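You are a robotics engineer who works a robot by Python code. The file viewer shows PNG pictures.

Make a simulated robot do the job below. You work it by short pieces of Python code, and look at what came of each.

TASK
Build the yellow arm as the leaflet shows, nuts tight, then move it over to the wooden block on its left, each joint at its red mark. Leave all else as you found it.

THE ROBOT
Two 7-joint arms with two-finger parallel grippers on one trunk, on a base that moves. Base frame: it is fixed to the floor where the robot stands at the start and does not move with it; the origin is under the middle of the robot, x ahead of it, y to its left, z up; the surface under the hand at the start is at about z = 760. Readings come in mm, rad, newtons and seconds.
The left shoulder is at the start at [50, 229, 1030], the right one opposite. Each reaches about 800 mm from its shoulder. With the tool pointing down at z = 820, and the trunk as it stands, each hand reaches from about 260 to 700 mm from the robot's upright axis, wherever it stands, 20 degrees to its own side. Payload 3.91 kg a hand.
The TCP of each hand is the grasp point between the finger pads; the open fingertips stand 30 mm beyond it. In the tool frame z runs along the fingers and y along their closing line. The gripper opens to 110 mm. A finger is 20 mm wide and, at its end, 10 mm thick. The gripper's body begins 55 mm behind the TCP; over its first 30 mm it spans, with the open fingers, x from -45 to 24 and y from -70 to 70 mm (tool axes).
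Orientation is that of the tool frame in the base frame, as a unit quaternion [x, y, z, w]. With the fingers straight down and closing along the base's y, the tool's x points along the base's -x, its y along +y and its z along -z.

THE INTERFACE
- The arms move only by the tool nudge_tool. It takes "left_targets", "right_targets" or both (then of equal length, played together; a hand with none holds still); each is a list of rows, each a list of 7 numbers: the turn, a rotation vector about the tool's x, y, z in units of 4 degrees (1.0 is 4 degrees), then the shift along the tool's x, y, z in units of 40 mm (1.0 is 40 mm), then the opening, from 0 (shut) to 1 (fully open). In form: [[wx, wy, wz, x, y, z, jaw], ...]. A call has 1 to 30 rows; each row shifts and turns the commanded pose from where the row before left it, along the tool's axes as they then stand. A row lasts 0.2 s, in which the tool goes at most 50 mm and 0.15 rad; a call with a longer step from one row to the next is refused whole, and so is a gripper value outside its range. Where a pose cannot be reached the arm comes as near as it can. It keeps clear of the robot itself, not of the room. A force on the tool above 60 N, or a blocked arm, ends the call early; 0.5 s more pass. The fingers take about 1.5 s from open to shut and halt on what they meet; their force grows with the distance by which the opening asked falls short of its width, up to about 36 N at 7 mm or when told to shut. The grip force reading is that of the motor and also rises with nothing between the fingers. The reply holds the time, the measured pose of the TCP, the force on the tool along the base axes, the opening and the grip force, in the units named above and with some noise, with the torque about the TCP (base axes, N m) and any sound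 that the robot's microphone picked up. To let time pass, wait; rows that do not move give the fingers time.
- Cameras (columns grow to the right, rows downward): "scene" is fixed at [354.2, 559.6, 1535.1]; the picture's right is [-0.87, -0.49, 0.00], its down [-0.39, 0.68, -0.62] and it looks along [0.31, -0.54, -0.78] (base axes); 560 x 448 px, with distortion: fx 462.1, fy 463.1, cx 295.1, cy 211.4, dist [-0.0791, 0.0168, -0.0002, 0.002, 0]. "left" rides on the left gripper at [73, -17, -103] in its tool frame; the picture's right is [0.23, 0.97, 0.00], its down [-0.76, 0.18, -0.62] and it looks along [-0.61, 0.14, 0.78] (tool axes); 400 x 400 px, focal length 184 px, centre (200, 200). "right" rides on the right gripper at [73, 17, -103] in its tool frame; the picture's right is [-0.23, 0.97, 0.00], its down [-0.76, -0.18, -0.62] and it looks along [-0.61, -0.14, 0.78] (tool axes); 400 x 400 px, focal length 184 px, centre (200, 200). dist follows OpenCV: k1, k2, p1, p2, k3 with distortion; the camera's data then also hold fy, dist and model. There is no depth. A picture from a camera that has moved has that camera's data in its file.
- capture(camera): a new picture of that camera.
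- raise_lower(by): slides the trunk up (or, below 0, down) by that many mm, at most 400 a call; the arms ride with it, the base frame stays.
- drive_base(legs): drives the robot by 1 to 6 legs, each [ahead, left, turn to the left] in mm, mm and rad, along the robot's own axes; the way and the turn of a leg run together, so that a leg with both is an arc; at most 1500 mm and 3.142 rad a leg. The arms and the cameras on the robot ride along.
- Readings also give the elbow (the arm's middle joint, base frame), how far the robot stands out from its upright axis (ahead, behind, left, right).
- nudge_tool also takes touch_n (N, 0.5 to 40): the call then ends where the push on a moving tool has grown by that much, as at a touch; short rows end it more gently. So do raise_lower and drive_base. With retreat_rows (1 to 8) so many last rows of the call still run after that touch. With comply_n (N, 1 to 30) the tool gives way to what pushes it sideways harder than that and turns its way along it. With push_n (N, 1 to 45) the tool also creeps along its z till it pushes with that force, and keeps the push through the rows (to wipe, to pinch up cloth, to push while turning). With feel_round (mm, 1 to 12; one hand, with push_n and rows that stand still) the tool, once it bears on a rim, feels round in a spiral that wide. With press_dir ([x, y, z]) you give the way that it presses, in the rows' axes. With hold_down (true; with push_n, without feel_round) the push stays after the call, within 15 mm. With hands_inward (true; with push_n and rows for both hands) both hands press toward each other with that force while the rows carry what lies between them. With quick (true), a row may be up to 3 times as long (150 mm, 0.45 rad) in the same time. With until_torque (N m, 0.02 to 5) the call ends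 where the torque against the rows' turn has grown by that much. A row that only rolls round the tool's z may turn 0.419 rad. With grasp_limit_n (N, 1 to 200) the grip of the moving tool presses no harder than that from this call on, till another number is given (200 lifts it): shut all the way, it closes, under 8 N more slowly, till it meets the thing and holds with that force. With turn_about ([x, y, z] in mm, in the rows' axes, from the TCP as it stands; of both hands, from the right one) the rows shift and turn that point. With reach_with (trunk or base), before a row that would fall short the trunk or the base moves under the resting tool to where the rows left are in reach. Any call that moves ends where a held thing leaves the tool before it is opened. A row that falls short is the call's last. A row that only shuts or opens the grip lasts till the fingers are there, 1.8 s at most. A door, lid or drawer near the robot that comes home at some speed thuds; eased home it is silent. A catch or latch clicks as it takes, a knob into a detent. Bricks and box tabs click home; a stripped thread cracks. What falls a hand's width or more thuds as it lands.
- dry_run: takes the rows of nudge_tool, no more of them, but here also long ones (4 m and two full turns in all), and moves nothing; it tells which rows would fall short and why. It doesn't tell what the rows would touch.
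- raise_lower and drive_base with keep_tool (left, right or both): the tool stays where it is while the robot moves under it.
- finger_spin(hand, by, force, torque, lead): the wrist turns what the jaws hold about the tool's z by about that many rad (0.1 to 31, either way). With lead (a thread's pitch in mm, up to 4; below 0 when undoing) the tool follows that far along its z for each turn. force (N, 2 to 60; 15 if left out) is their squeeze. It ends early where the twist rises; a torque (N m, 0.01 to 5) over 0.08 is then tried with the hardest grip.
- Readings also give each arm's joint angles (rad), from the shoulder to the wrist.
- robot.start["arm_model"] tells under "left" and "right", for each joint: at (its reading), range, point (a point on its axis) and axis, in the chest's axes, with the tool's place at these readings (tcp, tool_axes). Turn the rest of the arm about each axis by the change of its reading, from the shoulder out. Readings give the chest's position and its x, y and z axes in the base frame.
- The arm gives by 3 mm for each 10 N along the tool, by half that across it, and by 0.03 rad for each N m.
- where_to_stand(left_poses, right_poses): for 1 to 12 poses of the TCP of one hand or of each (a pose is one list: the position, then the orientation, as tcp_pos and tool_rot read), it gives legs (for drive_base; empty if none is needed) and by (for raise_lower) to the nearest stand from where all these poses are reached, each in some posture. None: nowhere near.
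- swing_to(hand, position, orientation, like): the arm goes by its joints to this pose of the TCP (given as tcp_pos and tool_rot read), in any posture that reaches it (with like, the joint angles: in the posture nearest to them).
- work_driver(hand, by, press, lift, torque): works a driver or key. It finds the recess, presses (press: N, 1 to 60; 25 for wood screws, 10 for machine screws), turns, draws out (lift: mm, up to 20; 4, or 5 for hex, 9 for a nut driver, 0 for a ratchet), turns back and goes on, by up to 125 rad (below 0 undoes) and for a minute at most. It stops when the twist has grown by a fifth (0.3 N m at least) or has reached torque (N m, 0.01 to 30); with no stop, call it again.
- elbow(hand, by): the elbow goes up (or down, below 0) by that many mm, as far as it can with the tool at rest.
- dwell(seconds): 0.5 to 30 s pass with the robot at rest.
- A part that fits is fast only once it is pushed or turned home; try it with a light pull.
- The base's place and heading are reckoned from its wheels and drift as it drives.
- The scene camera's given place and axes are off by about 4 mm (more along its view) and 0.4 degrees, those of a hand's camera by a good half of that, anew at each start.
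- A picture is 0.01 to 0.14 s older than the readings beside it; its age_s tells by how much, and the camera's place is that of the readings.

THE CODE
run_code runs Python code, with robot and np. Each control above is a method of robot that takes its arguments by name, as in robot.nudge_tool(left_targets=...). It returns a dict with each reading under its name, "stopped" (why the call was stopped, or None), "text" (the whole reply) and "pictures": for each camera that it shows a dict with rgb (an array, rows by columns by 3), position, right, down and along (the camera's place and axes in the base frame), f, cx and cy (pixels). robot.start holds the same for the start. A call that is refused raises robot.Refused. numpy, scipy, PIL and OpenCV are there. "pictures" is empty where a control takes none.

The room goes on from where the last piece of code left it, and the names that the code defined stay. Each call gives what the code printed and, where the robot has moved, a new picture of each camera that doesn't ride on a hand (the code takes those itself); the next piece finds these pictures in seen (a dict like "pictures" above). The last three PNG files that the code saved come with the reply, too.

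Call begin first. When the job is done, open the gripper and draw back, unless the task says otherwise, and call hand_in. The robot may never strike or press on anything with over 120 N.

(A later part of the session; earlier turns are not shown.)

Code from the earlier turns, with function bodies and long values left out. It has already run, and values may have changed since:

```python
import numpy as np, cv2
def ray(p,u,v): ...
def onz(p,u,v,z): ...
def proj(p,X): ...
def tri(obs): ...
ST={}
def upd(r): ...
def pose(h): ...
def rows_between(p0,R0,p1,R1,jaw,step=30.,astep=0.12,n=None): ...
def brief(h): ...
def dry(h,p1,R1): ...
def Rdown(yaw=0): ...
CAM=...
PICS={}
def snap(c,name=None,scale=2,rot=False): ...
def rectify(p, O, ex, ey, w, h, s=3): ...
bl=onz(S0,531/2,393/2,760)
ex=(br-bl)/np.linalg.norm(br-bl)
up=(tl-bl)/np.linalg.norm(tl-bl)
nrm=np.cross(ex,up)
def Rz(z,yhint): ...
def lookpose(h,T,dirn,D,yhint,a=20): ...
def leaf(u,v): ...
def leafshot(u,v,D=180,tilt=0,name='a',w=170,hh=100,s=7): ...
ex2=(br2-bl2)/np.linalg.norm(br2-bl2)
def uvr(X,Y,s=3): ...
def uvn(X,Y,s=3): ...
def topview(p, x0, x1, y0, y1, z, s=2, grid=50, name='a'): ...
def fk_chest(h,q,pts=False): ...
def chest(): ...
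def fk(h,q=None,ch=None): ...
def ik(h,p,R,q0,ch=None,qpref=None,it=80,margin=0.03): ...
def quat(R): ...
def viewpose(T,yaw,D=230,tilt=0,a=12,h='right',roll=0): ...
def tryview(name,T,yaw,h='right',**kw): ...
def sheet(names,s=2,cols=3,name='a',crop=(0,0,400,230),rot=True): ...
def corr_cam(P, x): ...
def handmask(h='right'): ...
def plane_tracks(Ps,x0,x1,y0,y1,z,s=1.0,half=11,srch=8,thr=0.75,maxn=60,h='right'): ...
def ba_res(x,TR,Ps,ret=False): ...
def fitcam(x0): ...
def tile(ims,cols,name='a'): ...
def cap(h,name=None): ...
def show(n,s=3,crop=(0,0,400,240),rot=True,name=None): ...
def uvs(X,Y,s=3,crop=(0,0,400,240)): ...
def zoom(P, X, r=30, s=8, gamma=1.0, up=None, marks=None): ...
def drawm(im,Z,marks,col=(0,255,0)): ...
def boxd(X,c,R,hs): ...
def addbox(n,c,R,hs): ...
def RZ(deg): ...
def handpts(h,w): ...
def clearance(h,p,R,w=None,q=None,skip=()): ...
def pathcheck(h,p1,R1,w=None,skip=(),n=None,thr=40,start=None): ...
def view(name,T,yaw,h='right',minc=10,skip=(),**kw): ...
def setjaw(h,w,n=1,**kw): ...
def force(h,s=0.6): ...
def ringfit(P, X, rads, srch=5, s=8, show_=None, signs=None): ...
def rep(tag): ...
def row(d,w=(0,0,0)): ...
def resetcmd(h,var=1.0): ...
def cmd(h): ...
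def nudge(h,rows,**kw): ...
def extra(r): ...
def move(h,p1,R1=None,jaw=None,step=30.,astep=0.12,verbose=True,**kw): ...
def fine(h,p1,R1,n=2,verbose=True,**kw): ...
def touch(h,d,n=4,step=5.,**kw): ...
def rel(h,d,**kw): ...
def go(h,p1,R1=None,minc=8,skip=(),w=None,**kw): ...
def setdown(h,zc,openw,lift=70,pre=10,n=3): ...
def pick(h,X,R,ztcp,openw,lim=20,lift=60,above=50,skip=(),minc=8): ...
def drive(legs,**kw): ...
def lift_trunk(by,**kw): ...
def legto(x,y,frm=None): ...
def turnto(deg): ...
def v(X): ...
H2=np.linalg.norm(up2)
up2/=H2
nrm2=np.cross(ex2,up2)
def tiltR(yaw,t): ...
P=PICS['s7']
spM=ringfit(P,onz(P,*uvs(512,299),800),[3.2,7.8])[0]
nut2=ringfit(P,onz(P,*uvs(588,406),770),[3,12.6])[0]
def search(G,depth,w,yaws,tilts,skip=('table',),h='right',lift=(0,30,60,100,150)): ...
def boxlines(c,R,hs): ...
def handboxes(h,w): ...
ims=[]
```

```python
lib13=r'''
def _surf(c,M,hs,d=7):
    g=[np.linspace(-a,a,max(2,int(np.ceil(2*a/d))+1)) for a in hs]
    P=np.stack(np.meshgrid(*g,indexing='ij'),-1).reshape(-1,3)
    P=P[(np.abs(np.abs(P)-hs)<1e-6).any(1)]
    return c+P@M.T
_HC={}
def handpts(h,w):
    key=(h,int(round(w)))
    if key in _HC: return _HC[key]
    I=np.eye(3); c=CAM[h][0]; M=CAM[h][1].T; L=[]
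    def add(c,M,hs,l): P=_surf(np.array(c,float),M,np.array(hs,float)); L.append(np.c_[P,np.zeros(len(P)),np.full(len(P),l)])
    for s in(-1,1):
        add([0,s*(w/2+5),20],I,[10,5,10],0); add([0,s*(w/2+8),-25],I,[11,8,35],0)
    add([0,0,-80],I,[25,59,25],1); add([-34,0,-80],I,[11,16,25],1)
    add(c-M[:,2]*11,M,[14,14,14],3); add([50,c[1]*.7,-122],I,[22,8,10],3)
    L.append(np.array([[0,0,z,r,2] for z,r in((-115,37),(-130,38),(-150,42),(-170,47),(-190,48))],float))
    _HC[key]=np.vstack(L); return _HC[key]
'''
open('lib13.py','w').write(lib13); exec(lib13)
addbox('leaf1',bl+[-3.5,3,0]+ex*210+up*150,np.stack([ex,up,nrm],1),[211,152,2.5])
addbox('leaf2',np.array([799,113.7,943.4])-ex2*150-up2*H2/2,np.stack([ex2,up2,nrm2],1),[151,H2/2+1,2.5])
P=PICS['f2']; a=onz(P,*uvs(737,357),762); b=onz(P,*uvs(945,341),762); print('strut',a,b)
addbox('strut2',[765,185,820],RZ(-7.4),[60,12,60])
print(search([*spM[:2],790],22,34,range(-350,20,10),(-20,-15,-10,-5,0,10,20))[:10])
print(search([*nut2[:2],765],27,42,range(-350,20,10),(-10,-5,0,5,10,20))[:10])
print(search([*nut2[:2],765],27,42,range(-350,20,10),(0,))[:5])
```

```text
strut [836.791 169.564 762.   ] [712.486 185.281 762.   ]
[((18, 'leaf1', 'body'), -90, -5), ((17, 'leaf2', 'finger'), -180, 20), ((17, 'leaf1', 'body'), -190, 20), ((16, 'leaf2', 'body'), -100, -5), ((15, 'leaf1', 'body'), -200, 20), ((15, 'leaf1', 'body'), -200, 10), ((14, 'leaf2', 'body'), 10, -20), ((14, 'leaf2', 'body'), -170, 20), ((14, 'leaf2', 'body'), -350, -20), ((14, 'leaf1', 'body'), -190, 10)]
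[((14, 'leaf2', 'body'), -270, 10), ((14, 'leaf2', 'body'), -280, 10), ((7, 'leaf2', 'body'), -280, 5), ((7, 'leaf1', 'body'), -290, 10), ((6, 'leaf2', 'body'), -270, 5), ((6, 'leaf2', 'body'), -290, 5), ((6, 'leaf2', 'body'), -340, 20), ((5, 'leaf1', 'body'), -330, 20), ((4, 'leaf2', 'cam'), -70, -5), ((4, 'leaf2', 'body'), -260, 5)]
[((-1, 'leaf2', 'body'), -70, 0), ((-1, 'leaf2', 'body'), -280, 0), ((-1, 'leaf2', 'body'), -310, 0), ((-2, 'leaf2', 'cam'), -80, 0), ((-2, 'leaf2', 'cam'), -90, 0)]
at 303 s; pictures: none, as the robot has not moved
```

```python
def search2(G,depth,w,yaws,tilts,h='right',lift=(0,25,50,80)):
    out=[]
    for yaw in yaws:
        for t in tilts:
            R=tiltR(yaw,t); p=np.array(G)-R[:,2]*depth
            H=handpts(h,w); nf=H[H[:,4]>0]; tb=((p+nf[:,:3]@R.T)[:,2]-nf[:,3]).min()-760
            m=min(min((v[0],k,v[1]) for k,v in clearance(h,p-R[:,2]*s,R,w,None,('table','bench','bottle','base','green','sp1','blue')).items()) for s in lift)
            m=min(m,(round(tb),'table',''))
            out.append((m,yaw,t))
    return sorted(out,reverse=True)
for o in search2([*spM[:2],790],22,32,range(-350,20,10),(-50,-40,-30,-20,-10,10,20,30,40,50))[:10]: print(o)
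print()
for o in search2([*nut2[:2],766],25,40,range(-350,20,10),(-50,-40,-30,-20,20,30,40,50))[:10]: print(o)
```

```text
((23, 'leaf2', 'body'), -160, 20)
((19, 'wall', 'cam'), -170, 20)
((17, 'wall', 'cam'), -180, 20)
((17, 'wall', 'cam'), -190, 20)
((17, 'leaf2', 'cam'), -340, -20)
((17, 'leaf1', 'body'), -180, 10)
((15, 'leaf1', 'body'), -200, 20)
((15, 'leaf1', 'body'), -200, 10)
((14, 'leaf2', 'cam'), 10, -20)
((14, 'leaf2', 'cam'), 0, -10)

((21, 'leaf1', 'body'), -170, 40)
((12, 'leaf1', 'finger'), -180, -40)
((12, 'block', 'cam'), 0, 40)
((11, 'leaf1', 'finger'), -180, -50)
((10, 'leaf2', 'wrist'), 10, -30)
((10, 'leaf2', 'wrist'), -170, 30)
((10, 'leaf2', 'wrist'), -350, -30)
((10, 'leaf1', 'body'), -180, 40)
((9, 'leaf2', 'body'), 10, 30)
((9, 'leaf2', 'body'), -170, -30)
at 303 s; pictures: none, as the robot has not moved
```

```python
o=search([*spM[:2],792],24,32,range(-102,-84,2),(-8,-6,-4,-2))[:4]; print(o)
Rs=tiltR(o[0][1],o[0][2])
gS=np.array([*spM[:2],792])-Rs[:,2]*24
go('right',[700,100,1040],Rdown(-120),verbose=False)
go('right',gS+[0,0,190],Rs,jaw=32/110)
go('right',gS+[0,0,90],Rs,step=15); fine('right',gS+[0,0,90],Rs)
P=cap('right','s8'); show('s8')
print(ringfit(P,spM,[3.2,7.8])[0], ST['right_joint angles'],ST['right_elbow'])
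print(pathcheck('right',gS,Rs)[0])
```

```text
[((18, 'leaf1', 'body'), -98, -6), ((18, 'leaf1', 'body'), -100, -6), ((17, 'leaf2', 'wrist'), -88, -4), ((17, 'leaf2', 'wrist'), -90, -4)]
right p=[ 821.9   69.7 1003.9] z=[ 0.012  0.108 -0.994] y=[ 0.99  -0.14  -0.003] F=[-0.4, -0.2, -0.6] T=[0.01, -0.01, 0.01] w=32.0 ff=0.0 err [ 0.2  0.1 -2. ] 0.31 
right p=[820.7  68.7 905.5] z=[ 0.015  0.108 -0.994] y=[ 0.99  -0.141 -0.001] F=[-0.3, 0.1, -0.4] T=[0.0, 0.04, -0.02] w=32.0 ff=0.1 err [-1.  -0.9 -0.4] 0.29 
   near {'leaf1': (30, 'body', np.float64(1.0)), 'leaf2': (27, 'finger', np.float64(0.25))}
fine right p=[820.7  68.7 905.1] z=[ 0.015  0.108 -0.994] y=[ 0.99  -0.141 -0.001] F=[0.5, 0.6, 0.2] T=[-0.02, -0.02, 0.0] w=32.0 ff=0.1 err [-1.  -0.9 -0.8] 0.29
[824.8    71.725 800.   ] [1.374, 0.962, -1.368, 1.201, -1.611, 1.492, -0.813] [561.7, -109.0, 1097.2]
{'leaf1': (18, 'body', np.float64(1.0)), 'leaf2': (20, 'body', np.float64(0.75)), 'table': (25, 'finger', np.float64(1.0))}
at 310 s; pictures: scene, s8.png
```

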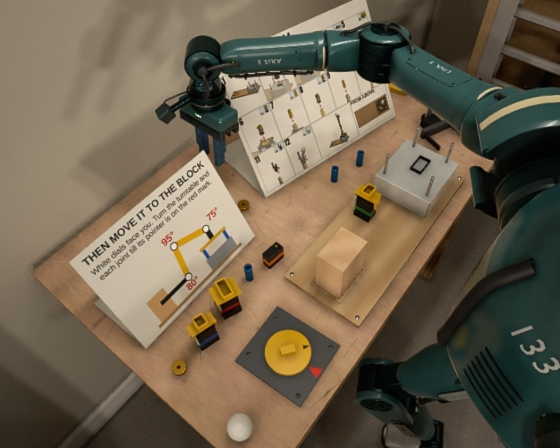

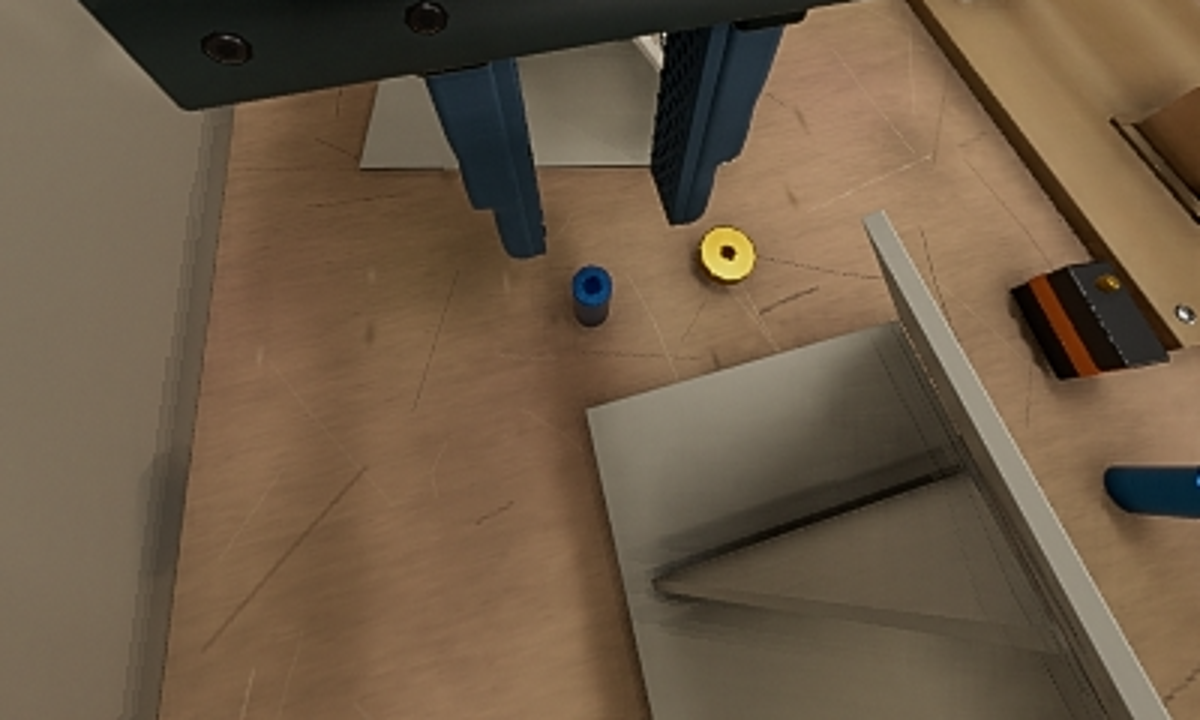

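```python
gS=np.array([824.3,71.8,792])-Rs[:,2]*24
fine('right',gS+[0,0,88],Rs)
r=touch('right',gS-cmd('right')[0],n=3,step=6); assert not r['stopped']
setjaw('right',0,grasp_limit_n=20); upd(robot.dwell(seconds=0.5)); gp=cmd('right')
r=touch('right',[0,0,120],n=5,step=8); assert not r['stopped']
go('right',gS+[0,0,215],Rs)
go('right',[660,10,1020],tiltR(-110,-6))
P=cap('right','s9'); show('s9')
```

```text
fine right p=[823.7  69.7 904. ] z=[ 0.015  0.108 -0.994] y=[ 0.99  -0.141 -0.001] F=[-0.4, 0.2, -0.2] T=[-0.01, 0.0, -0.01] w=32.0 ff=0.0 err [-0.3  0.4  0.1] 0.29
touch none moved [ -0.5   0.  -87.3] right p=[823.2  69.7 816.7] z=[ 0.015  0.108 -0.994] y=[ 0.99  -0.141 -0.001] F=[1.0, -0.4, 0.3] T=[0.02, -0.04, 0.0] w=32.0 ff=0.0 
jaw right p=[823.2  69.7 816.5] z=[ 0.015  0.108 -0.994] y=[ 0.99  -0.141 -0.001] F=[-0.9, -0.7, -1.1] T=[0.01, 0.01, -0.01] w=14.9 ff=17.9 
touch none moved [  1.1  -2.  120. ] right p=[824.3  67.7 936.5] z=[ 0.015  0.108 -0.994] y=[ 0.99  -0.141 -0.001] F=[-0.1, 0.0, -0.9] T=[0.0, 0.01, 0.0] w=14.9 ff=17.0 
right p=[ 823.3   68.8 1033.1] z=[ 0.014  0.1   -0.995] y=[ 0.991 -0.137  0.   ] F=[0.0, 0.4, -0.5] T=[0.03, 0.02, -0.01] w=14.9 ff=17.6 err [-0.7 -0.5  2.2] 0.26 
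   near {'leaf2': (32, 'finger', np.float64(0.25))}
right p=[ 660.     9.1 1020.5] z=[ 0.037  0.101 -0.994] y=[ 0.939 -0.343 -0.   ] F=[-0.4, 0.4, -0.2] T=[-0.01, 0.01, 0.05] w=14.9 ff=16.7 err [ 0.  -0.9  0.5] 0.19
at 324 s; pictures: scene, s9.png
```

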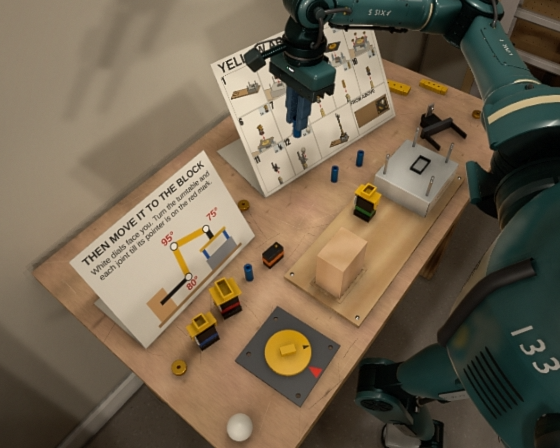

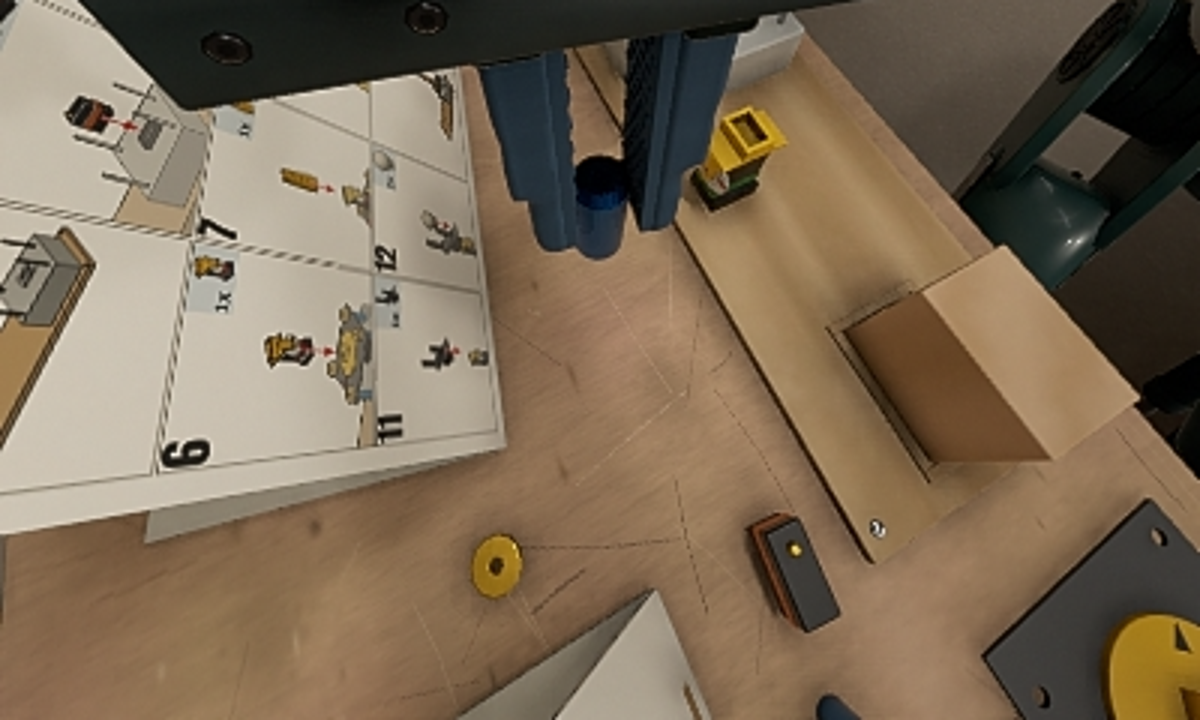

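```python
go('right',[640,-35,930],tiltR(-190,-6))
setdown('right',816,36,lift=100)
addbox('sp4',[*(pose('right')[0][:2]+pose('right')[1][:2,2]*25),780],RZ(0),[8,8,20])
P=PICS['s8']; nut2=ringfit(P,nut2,[3,12.6])[0]; print(nut2, ringfit(PICS['s9'],nut2,[3,12.6])[0])
for o in search2([*nut2[:2],769.5],30,36,range(-200,-170,4),(-50,-45,-40,-35,-30))[:6]: print(o)
```

```text
right p=[640.5 -35.3 930.5] z=[ 0.106 -0.023 -0.994] y=[-0.174 -0.985  0.005] F=[0.2, -0.1, 0.3] T=[0.03, -0.01, 0.05] w=14.8 ff=18.0 err [ 0.5 -0.3  0.5] 0.35 
touch stopped in row 9 (right hand): the force on the tool changed moved [-0.8  0.9 -9.2] right p=[641.7 -35.  816. ] z=[ 0.102 -0.021 -0.995] y=[-0.168 -0.986  0.003] F=[0.2, 0.0, 0.6] T=[-0.02, 0.02, -0.02] w=14.8 ff=18.1 
jaw right p=[641.7 -34.9 816. ] z=[ 0.102 -0.021 -0.995] y=[-0.168 -0.986  0.003] F=[-0.5, 0.4, 0.4] T=[0.01, -0.01, 0.0] w=36.1 ff=0.1 
right p=[639.7 -36.1 916.8] z=[ 0.106 -0.021 -0.994] y=[-0.17  -0.985  0.003] F=[0.0, -0.1, -0.4] T=[0.0, 0.01, -0.01] w=36.1 ff=0.0 err [-2.  -1.1  0.8] 0.29 
[758.06   72.245 770.   ] [758.06   72.245 770.   ]
((14, 'leaf1', 'finger'), -180, -40)
((13, 'leaf2', 'finger'), -184, -40)
((13, 'leaf2', 'finger'), -184, -45)
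((13, 'leaf2', 'finger'), -184, -50)
((13, 'leaf1', 'finger'), -172, -30)
((13, 'leaf1', 'finger'), -176, -35)
at 334 s; pictures: scene
```

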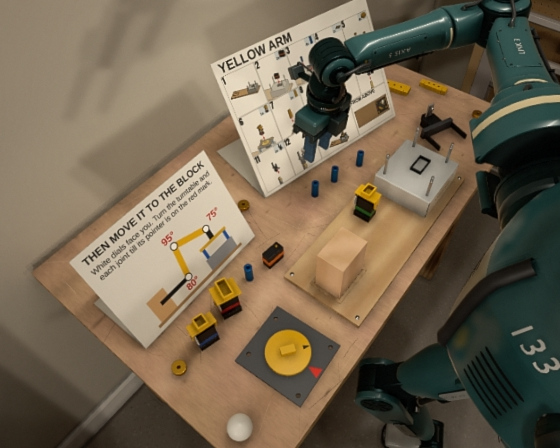

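```python
Rn=tiltR(-181,-40); tip=np.array([763,72.2,769.5]); gN=tip-Rn[:,2]*30
go('right',gN-Rn[:,2]*110+[0,0,20],Rn,jaw=37/110)
go('right',gN-Rn[:,2]*45,Rn,step=15); fine('right',gN-Rn[:,2]*45,Rn)
P=cap('right','n1'); show('n1'); print(ringfit(P,nut2,[3,12.6])[0], ST['right_joint angles'],ST['right_elbow'])
print(pathcheck('right',gN,Rn)[0])
```

```text
right p=[673.1  76.3 895.8] z=[ 0.641 -0.011 -0.767] y=[-0.017 -1.     0.   ] F=[-0.3, -0.4, -0.5] T=[-0.01, -0.01, -0.02] w=37.2 ff=0.1 err [ 0.1  2.5 -0.9] 0.12 
right p=[714.3  72.2 826.3] z=[ 0.64  -0.011 -0.769] y=[-0.017 -1.     0.   ] F=[1.2, 0.2, 0.6] T=[0.01, 0.04, -0.01] w=37.2 ff=0.0 err [-0.5 -0.8 -0.7] 0.23 
   near {'leaf1': (28, 'finger', np.float64(1.0)), 'leaf2': (14, 'finger', np.float64(1.0)), 'table': (38, 'finger', np.float64(1.0))}
fine right p=[714.3  72.3 826.4] z=[ 0.64  -0.011 -0.769] y=[-0.017 -1.     0.   ] F=[0.6, -0.3, -1.2] T=[0.0, -0.01, 0.02] w=37.2 ff=0.0 err [-0.5 -0.7 -0.6] 0.23
[760.46   71.745 770.   ] [1.03, 1.276, -1.524, 2.1, -2.695, 1.147, 1.571] [491.9, -191.5, 1072.9]
{'leaf1': (14, 'finger', np.float64(1.0)), 'leaf2': (12, 'body', np.float64(1.0)), 'table': (3, 'finger', np.float64(1.0)), 'servo': (39, 'body', np.float64(1.0))}
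at 337 s; pictures: scene, n1.png
```

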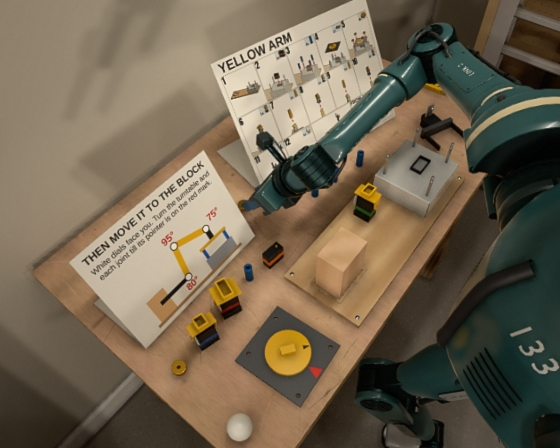

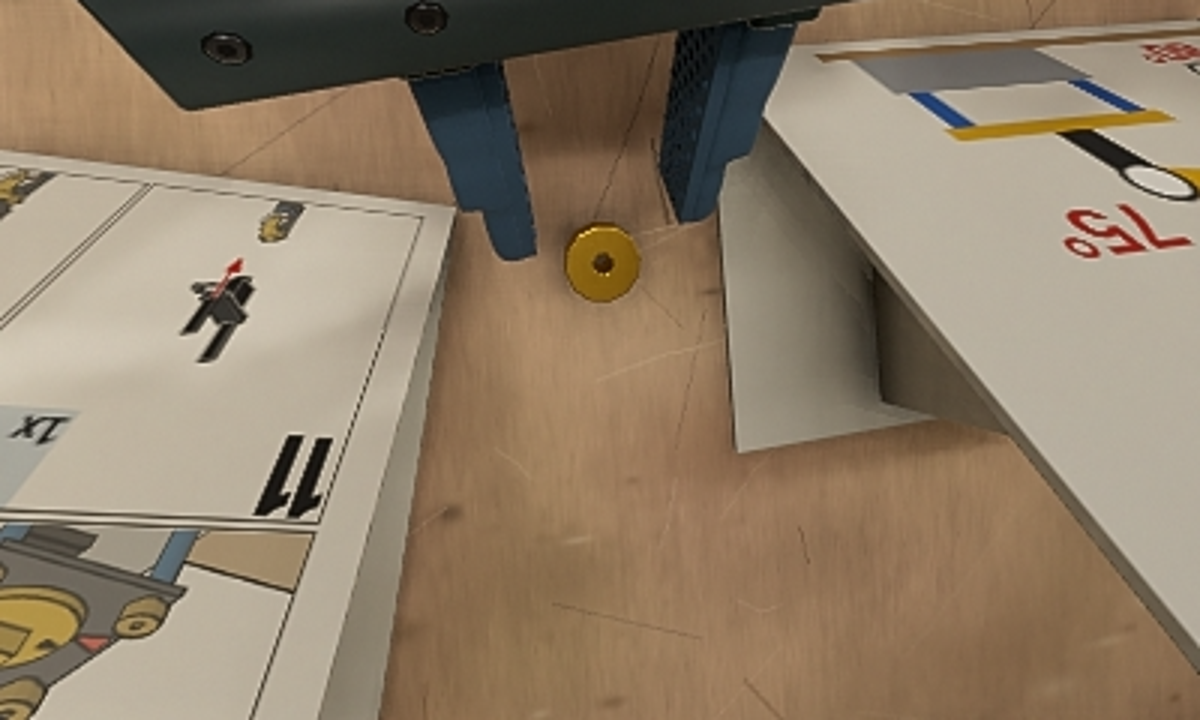

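```python
gN=np.array([764.5,71.8,770])-Rn[:,2]*30
r=touch('right',gN-cmd('right')[0],n=3,step=5); assert not r['stopped']
r=touch('right',[0,0,-7],n=3,step=0.8); assert r['stopped']
rel('right',[0,0,1.8])
setjaw('right',0,grasp_limit_n=20); upd(robot.dwell(seconds=0.5)); gp=cmd('right')
r=touch('right',-Rn[:,2]*40+[0,0,5],n=5,step=6); assert not r['stopped']
P=cap('right','n2'); show('n2')
```

```text
touch none moved [ 31.5  -0.2 -33.5] right p=[745.8  72.1 792.9] z=[ 0.64  -0.014 -0.769] y=[-0.02  -1.     0.001] F=[0.4, -0.7, 0.3] T=[0.0, 0.01, 0.02] w=37.2 ff=0.0 
touch stopped in row 8 (right hand): the force on the tool changed moved [-1.6  0.2 -3.8] right p=[744.2  72.3 789.1] z=[ 0.64  -0.014 -0.769] y=[-0.02  -1.     0.001] F=[1.0, 0.3, 1.2] T=[-0.03, 0.0, -0.02] w=37.2 ff=0.4 
right p=[743.5  70.9 790.4] z=[ 0.64  -0.011 -0.769] y=[-0.017 -1.     0.   ] F=[0.5, 0.0, 0.8] T=[0.02, -0.05, -0.02] w=37.2 ff=0.2 err [-0.7 -1.4 -0.5] 0.2 
jaw right p=[745.5  71.9 791.8] z=[ 0.641 -0.017 -0.767] y=[-0.021 -1.     0.005] F=[0.4, 0.0, -0.2] T=[-0.01, 0.02, -0.02] w=23.7 ff=17.6 
touch none moved [-26.6   1.6  35.5] right p=[719.   73.1 827.2] z=[ 0.641 -0.017 -0.767] y=[-0.021 -1.     0.005] F=[0.3, 0.1, -0.5] T=[-0.03, 0.01, 0.02] w=23.4 ff=17.9
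at 346 s; pictures: scene, n2.png
```

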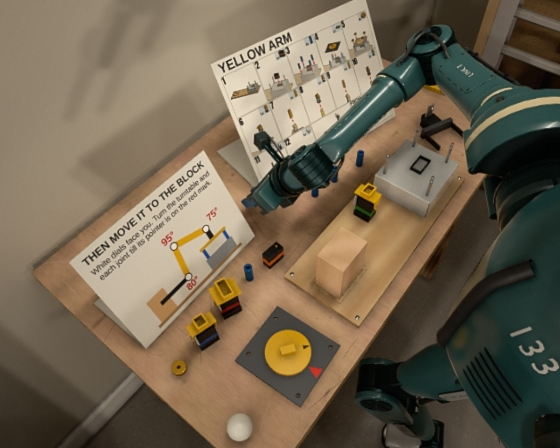

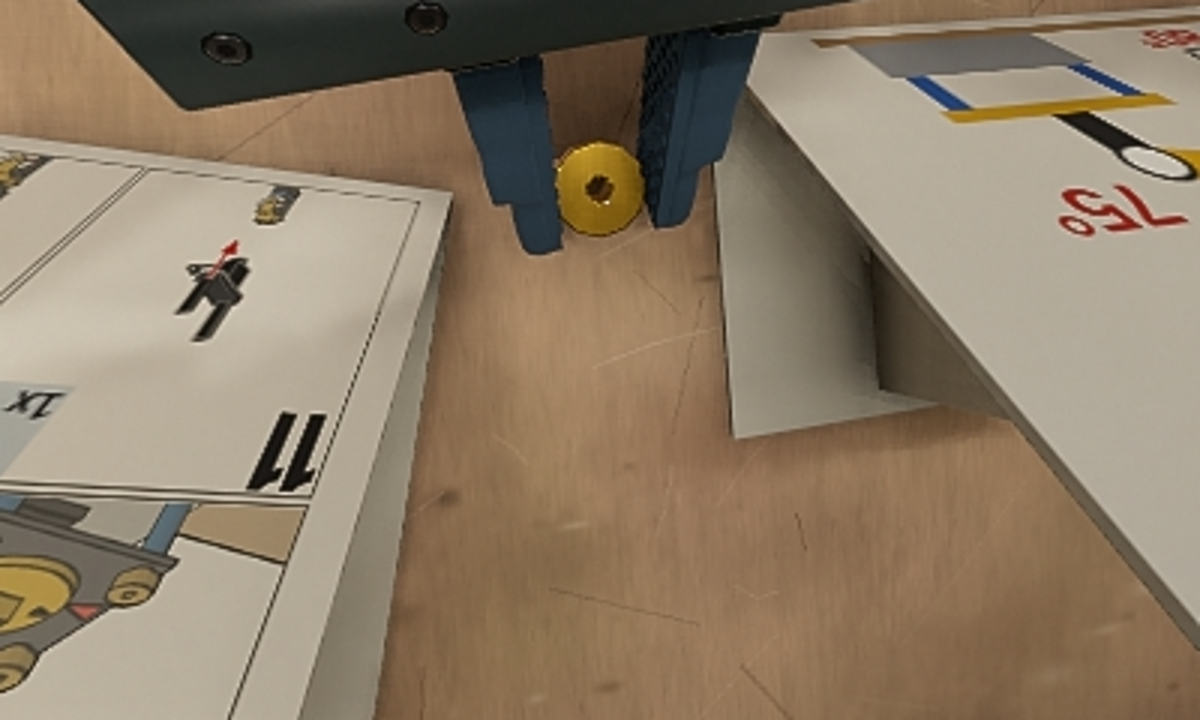

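```python
go('right',[690,68,845],step=15)
go('right',[655,55,830],step=15)
setdown('right',791.5,37,lift=70)
go('right',[630,60,930],Rdown(-170),jaw=50/110)
view('sv1',[632,155,798],-185,D=170,a=18)
show('sv1')
topview(PICS['sv1'],600,665,120,190,798,s=12,grid=10)
```

```text
right p=[689.5  68.3 845.8] z=[ 0.641 -0.017 -0.767] y=[-0.021 -1.     0.005] F=[0.1, -1.2, -0.3] T=[0.02, -0.05, -0.02] w=23.4 ff=17.2 err [-0.5  0.3  0.8] 0.29 
   near {'leaf2': (37, 'finger', np.float64(0.5))}
right p=[655.3  54.9 830.3] z=[ 0.641 -0.017 -0.767] y=[-0.021 -1.     0.005] F=[0.4, -0.1, -0.5] T=[0.0, -0.02, 0.01] w=23.4 ff=17.1 err [ 0.3 -0.1  0.3] 0.25 
   near {'block': (33, 'body', np.float64(1.0))}
touch none moved [0.  0.1 0.2] right p=[658.8  55.7 803.3] z=[ 0.634 -0.009 -0.773] y=[-0.016 -1.    -0.002] F=[0.2, -0.9, -0.6] T=[0.03, 0.0, -0.04] w=23.4 ff=16.9 right hand out of reach, approached as far as the arm can: row 1 (row 1: joint 5 at its end (1 is at the shoulder); short by 4.0 mm and 0.017 rad)
Traceback (most recent call last):
  File "code65", line 4, in <module>
    setdown('right',791.5,37,lift=70)
    ~~~~~~~^^^^^^^^^^^^^^^^^^^^^^^^^^
RuntimeError: no touch
at 350 s; pictures: scene
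```

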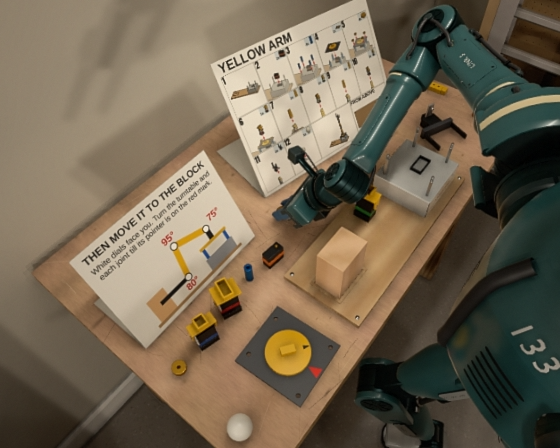

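```python
print(ST['right_joint angles'])
go('right',[665,50,815],tiltR(-166,-40))
print(ST['right_joint angles'])
setdown('right',791.5,37,lift=70)
go('right',[630,60,930],Rdown(-170),jaw=50/110)
view('sv1',[632,155,798],-185,D=170,a=18)
show('sv1')
topview(PICS['sv1'],600,665,120,190,798,s=12,grid=10)
```

```text
[1.365, 1.323, -2.082, 2.232, -2.871, 1.126, 1.838]
right p=[665.3  50.6 814.1] z=[ 0.623  0.147 -0.769] y=[ 0.235 -0.972  0.005] F=[-0.1, -0.5, -0.1] T=[0.05, -0.02, 0.01] w=23.4 ff=17.6 err [ 0.3  0.6 -0.9] 0.56 
   near {'table': (20, 'finger', np.float64(0.5)), 'block': (36, 'body', np.float64(0.5)), 'green': (34, 'body', np.float64(1.0))}
[1.026, 1.477, -1.676, 2.232, -2.836, 0.88, 1.473]
touch stopped in row 10 (right hand): the force on the tool change moved [-0.7 -0.2 -9.5] right p=[664.   49.6 792.2] z=[ 0.622  0.15  -0.768] y=[ 0.239 -0.971  0.004] F=[0.0, -0.9, 0.9] T=[0.0, 0.0, -0.04] w=23.4 ff=17.1 
jaw right p=[663.5  49.3 792.7] z=[ 0.622  0.15  -0.768] y=[ 0.239 -0.971  0.004] F=[0.0, 0.4, 0.3] T=[-0.01, 0.01, 0.01] w=37.3 ff=0.0 
right p=[661.8  50.8 859.9] z=[ 0.622  0.15  -0.768] y=[ 0.239 -0.971  0.004] F=[-1.3, -0.1, 0.5] T=[0.01, 0.01, -0.01] w=37.3 ff=0.1 err [-2.2  1.2 -2.3] 0.1 
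right p=[629.8  60.4 930.1] z=[ 0.004 -0.002 -1.   ] y=[ 0.169 -0.986  0.002] F=[0.3, -0.2, 0.3] T=[-0.02, 0.02, 0.02] w=50.4 ff=0.1 err [-0.2  0.4  0.1] 0.35 
sv1 right p=[612.8 172.8 855.9] z=[ 0. -0. -1.] y=[-0.086 -0.996  0.   ] F=[-0.1, -0.1, -0.1] T=[0.01, -0.02, -0.04] w=50.4 ff=0.1
at 360 s; pictures: scene, sv1.png, a.png
```

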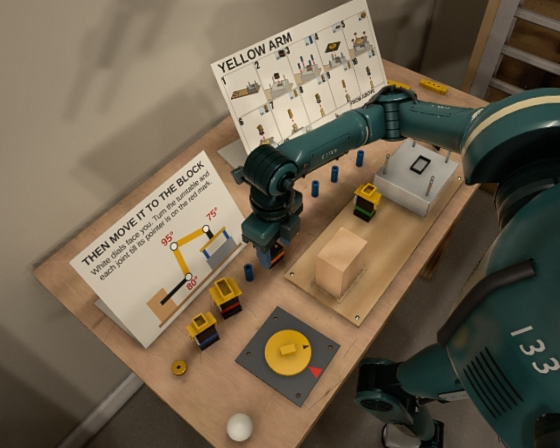

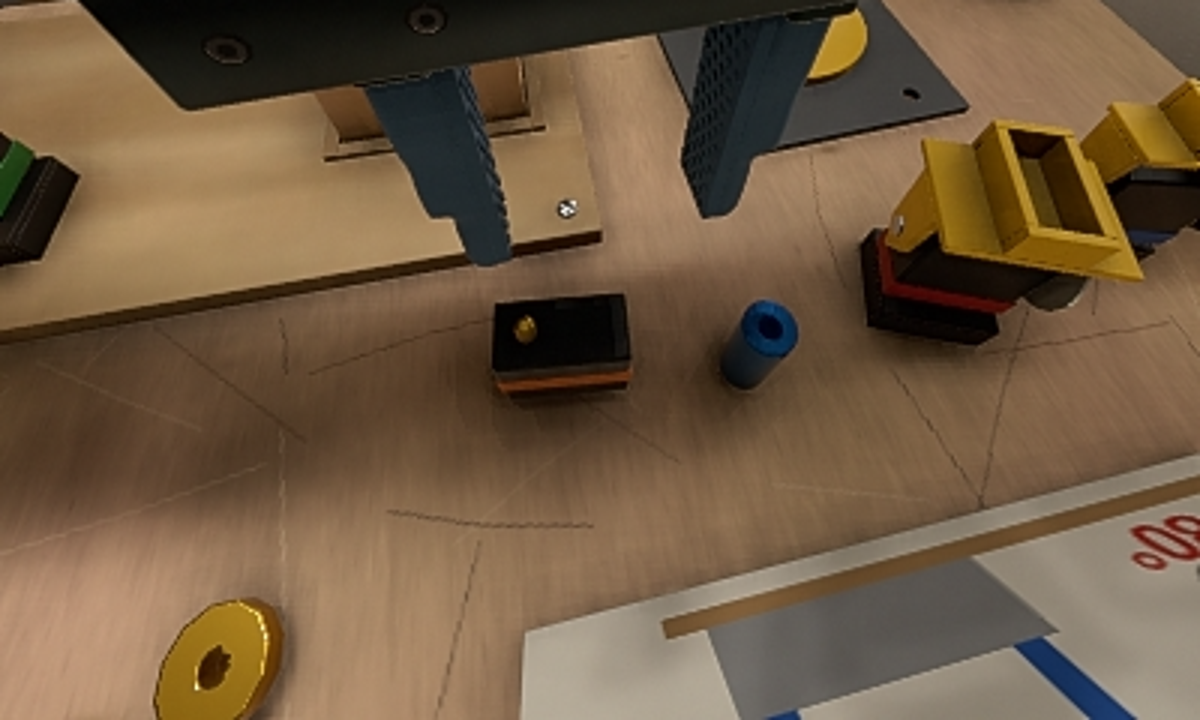

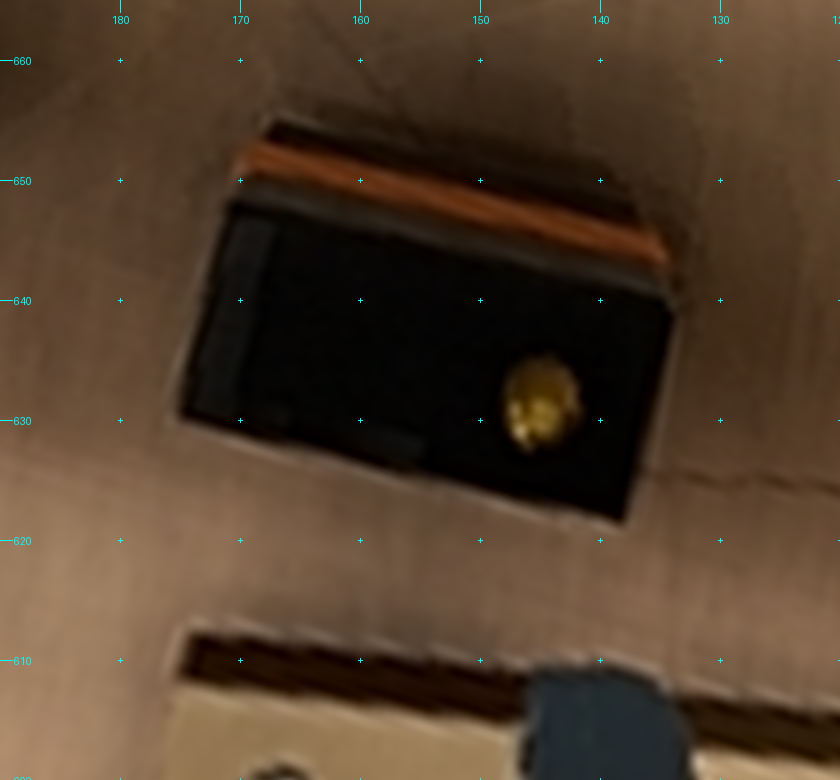

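```python
addbox('nut2',[680,55,765],RZ(0),[13,13,5])
go('right',[615,175,930],verbose=False)
go('right',[640,420,930],Rdown(-105),jaw=42/110)
go('right',[655,425,880],Rdown(-105))
P=cap('right','n3'); show('n3')
nut1,im=ringfit(P,[659,422,770],[3,12.6],srch=8,show_='a'); print(nut1)
print(pathcheck('right',[*nut1[:2],792],Rdown(-105))[0])
```

```text
right p=[639.7 419.9 929.2] z=[-0.002 -0.004 -1.   ] y=[ 0.965 -0.263 -0.001] F=[0.8, 0.4, 0.1] T=[-0.04, -0.01, 0.01] w=41.7 ff=0.0 err [-0.3 -0.1 -0.8] 0.38 
right p=[657.  425.9 880.4] z=[-0.002 -0.001 -1.   ] y=[ 0.967 -0.255 -0.001] F=[0.2, -0.5, -0.2] T=[0.01, 0.0, 0.03] w=41.7 ff=0.0 err [2.  0.9 0.4] 0.24 
   near {'blue': (37, 'finger', np.float64(1.0))}
[656.3 421.7 770. ]
{'leaf2': (38, 'finger', np.float64(1.0)), 'table': (2, 'finger', np.float64(1.0)), 'blue': (7, 'body', np.float64(1.0))}
at 365 s; pictures: scene, n3.png, a.png
```

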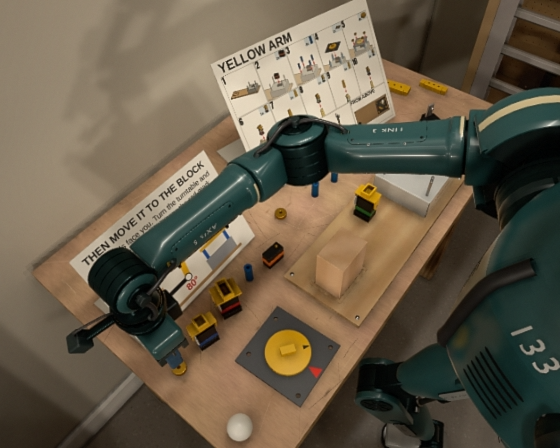

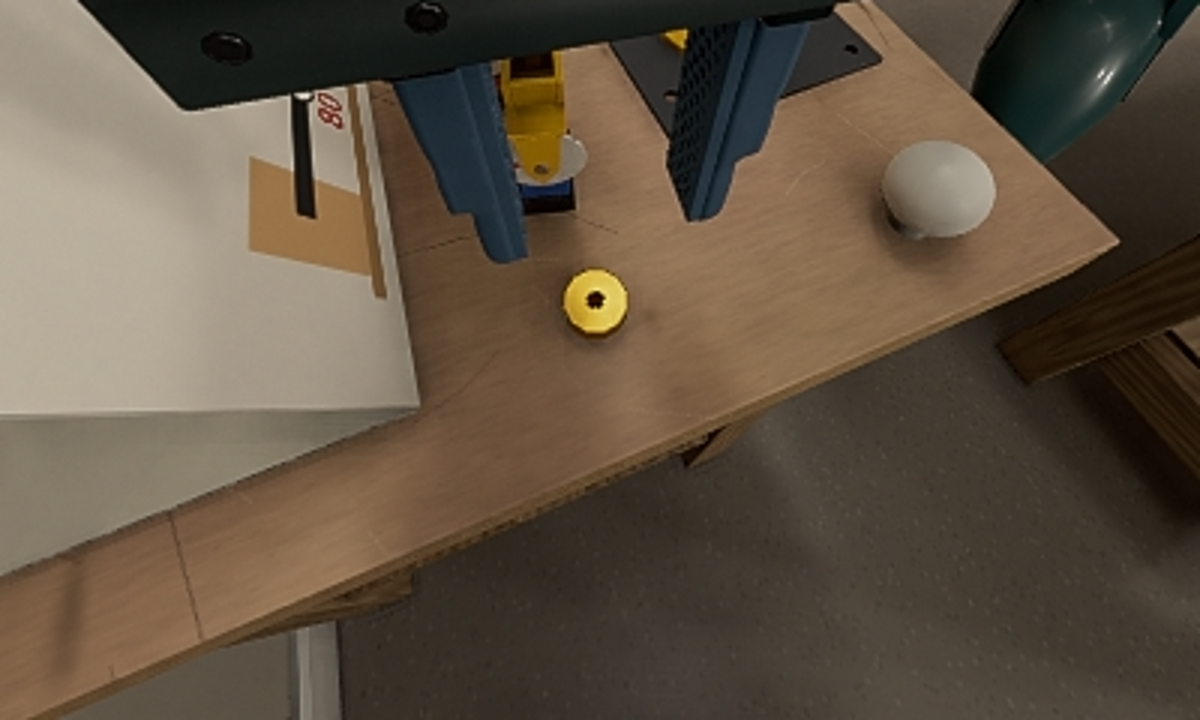

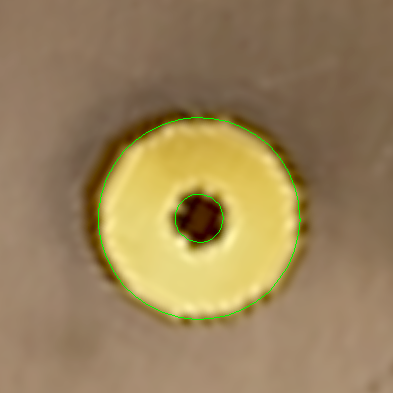

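```python
gp=pick('right',nut1,Rdown(-105),792.5,42,lift=120,minc=5)
go('right',[630,60,930],Rdown(-105),verbose=False)
go('right',[622,45,880],Rdown(-185))
setdown('right',792.5,40,lift=110)
addbox('nut1',[622,45,765],RZ(0),[13,13,5])
P=cap('right','n4'); show('n4')
```

```text
touch none moved [  0.8  -0.7 -48.2] right p=[657.5 421.3 793.3] z=[-0.    -0.003 -1.   ] y=[ 0.966 -0.258  0.   ] F=[-0.8, 0.5, 0.4] T=[-0.01, 0.0, -0.01] w=41.7 ff=0.1 
fine right p=[657.3 421.3 793.3] z=[-0.    -0.003 -1.   ] y=[ 0.967 -0.257  0.   ] F=[0.3, -0.6, -0.1] T=[0.03, 0.0, -0.03] w=41.7 ff=0.1 err [ 1.  -0.4  0.8] 0.21
jaw right p=[657.4 421.3 793.5] z=[ 0.  0. -1.] y=[ 0.964 -0.265  0.   ] F=[0.9, -0.6, 0.0] T=[-0.03, -0.01, 0.0] w=24.2 ff=17.3 
right p=[654.5 421.6 914. ] z=[ 0.  0. -1.] y=[ 0.964 -0.265  0.   ] F=[0.3, 0.1, 0.1] T=[0.0, 0.01, -0.04] w=23.3 ff=20.6 err [-1.8 -0.1  1.5] 0.37 
right p=[622.3  46.5 880.7] z=[-0.    -0.004 -1.   ] y=[-0.086 -0.996  0.004] F=[-1.0, 1.1, 0.7] T=[-0.03, 0.02, 0.02] w=23.3 ff=20.6 err [0.3 1.5 0.7] 0.24 
touch stopped in row 9 (right hand): the force on the tool changed moved [-0.5  0.2 -8.4] right p=[620.9  45.6 793.5] z=[-0.    -0.002 -1.   ] y=[-0.086 -0.996  0.002] F=[-0.2, -0.5, 0.6] T=[-0.02, 0.02, 0.01] w=23.3 ff=20.7 
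jaw right p=[620.9  45.6 793.5] z=[-0.    -0.002 -1.   ] y=[-0.086 -0.996  0.002] F=[-0.5, 0.3, 0.2] T=[0.0, 0.01, 0.01] w=40.2 ff=0.0 
right p=[621.   46.  901.3] z=[-0.    -0.002 -1.   ] y=[-0.086 -0.996  0.002] F=[0.1, 0.3, 0.8] T=[-0.04, 0.0, -0.01] w=40.2 ff=0.1 err [ 0.1  0.4 -2.2] 0.08
at 384 s; pictures: scene, n4.png
```

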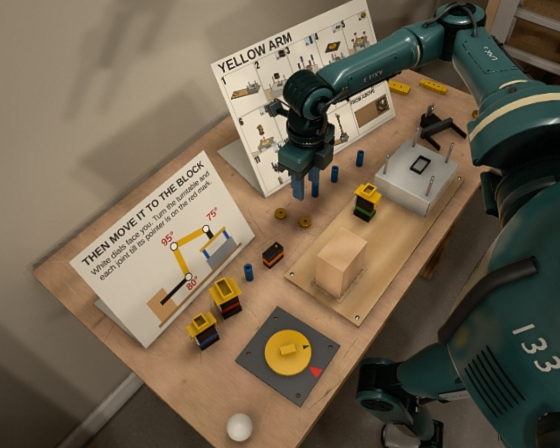

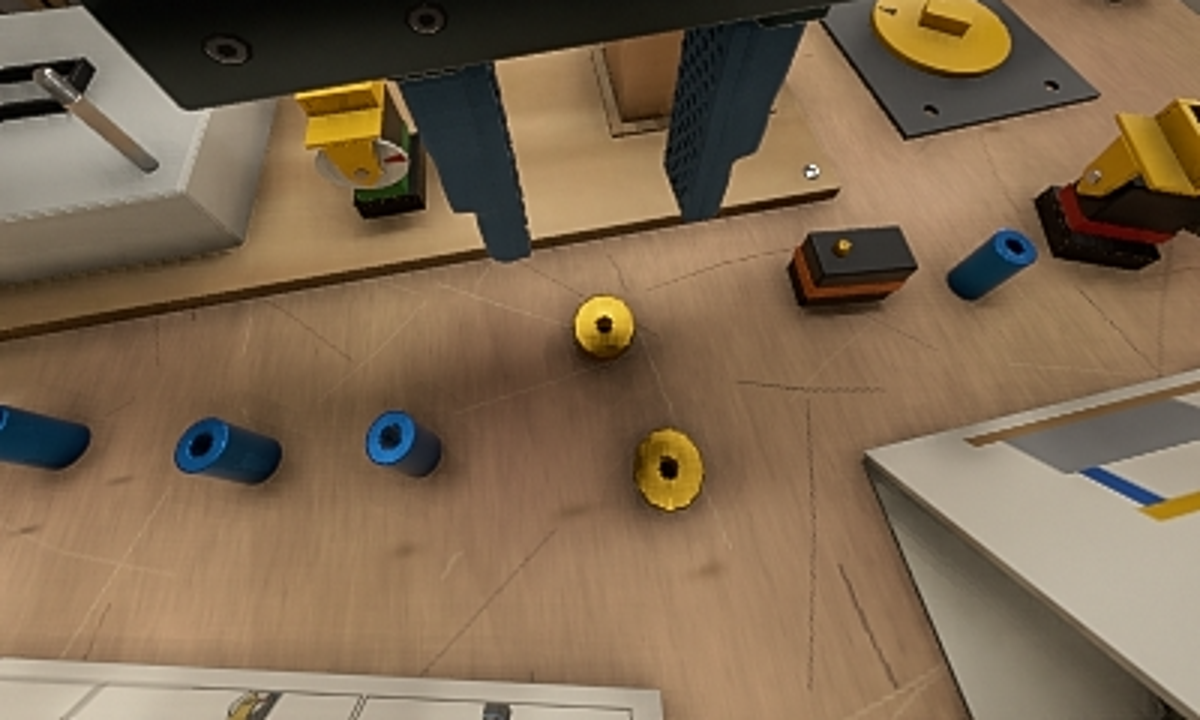

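```python
P=PICS['n4'];Q=PICS['sv1']
for a,b in(((805,233),(495,303)),((901,226),(625,293)),((917,265),(632,357))): print(*tri([(P,*uvs(*a)),(Q,*uvs(*b))]))
go('right',[580,20,990],Rdown(-185),jaw=1.0,verbose=False)
drive([legto(135,232),turnto(3)])
print(brief('right'),ST['right_joint angles'])
LOC=[]
for i,(yaw,t) in enumerate(((-187,0),(-277,0),(-97,0))):
    if view(f'e{i}',[463,-160,825],yaw,D=225,tilt=t,a=12) is not None: LOC.append(f'e{i}')
    print(ST['right_joint angles'])
sheet(LOC,s=1.5,cols=2)
```

```text
[617.175 137.376 788.404] [0.15, 0.15]
[627.662 176.77  790.891] [0.03, 0.03]
[645.089 172.586 789.718] [0.74, 0.74]
drive None [135.2, 233.0, 0.049] [423.0, 295.0, 564.0, 601.0] 
right p=[ 460.6 -111.3  991.3] z=[ 0.004 -0.001 -1.   ] y=[-0.414 -0.91  -0.001] F=[-0.1, 0.1, 0.4] T=[-0.01, -0.01, 0.02] w=109.9 ff=0.0 [1.244, 1.58, -1.07, 2.29, -1.457, 1.698, 1.194]
e0 right p=[ 436.5 -139.4  942.9] z=[ 0.002 -0.    -1.   ] y=[-0.118 -0.993 -0.   ] F=[-0.5, 0.7, -0.4] T=[0.02, 0.0, -0.01] w=109.9 ff=0.1
[1.134, 1.737, -1.183, 2.327, -1.55, 1.491, 0.771]
e1 right p=[ 483.5 -136.4  941.3] z=[ 0.  0. -1.] y=[-0.992  0.128  0.   ] F=[-0.6, -0.3, 0.1] T=[0.05, -0.01, 0.02] w=109.9 ff=0.0
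[1.086, 1.571, -1.098, 2.176, -1.578, 1.56, 2.356]
e2 NOT DONE [ 442.931 -183.953  942.083] right hand would fall short: row 10, 11, 12, 13, 14, 15, 16, 17, 18, 19, 20, 21, 22, 23 (row 10: joint 2, 7 at its end (1 is at the shoulder); short by 1.0 mm and 0.105 rad; another posture of the arm reaches the last pose; with reach_with the robot looks for a place from which the rows are in reach)
[1.086, 1.571, -1.098, 2.176, -1.578, 1.56, 2.356]
at 393 s; pictures: scene, a.png
```

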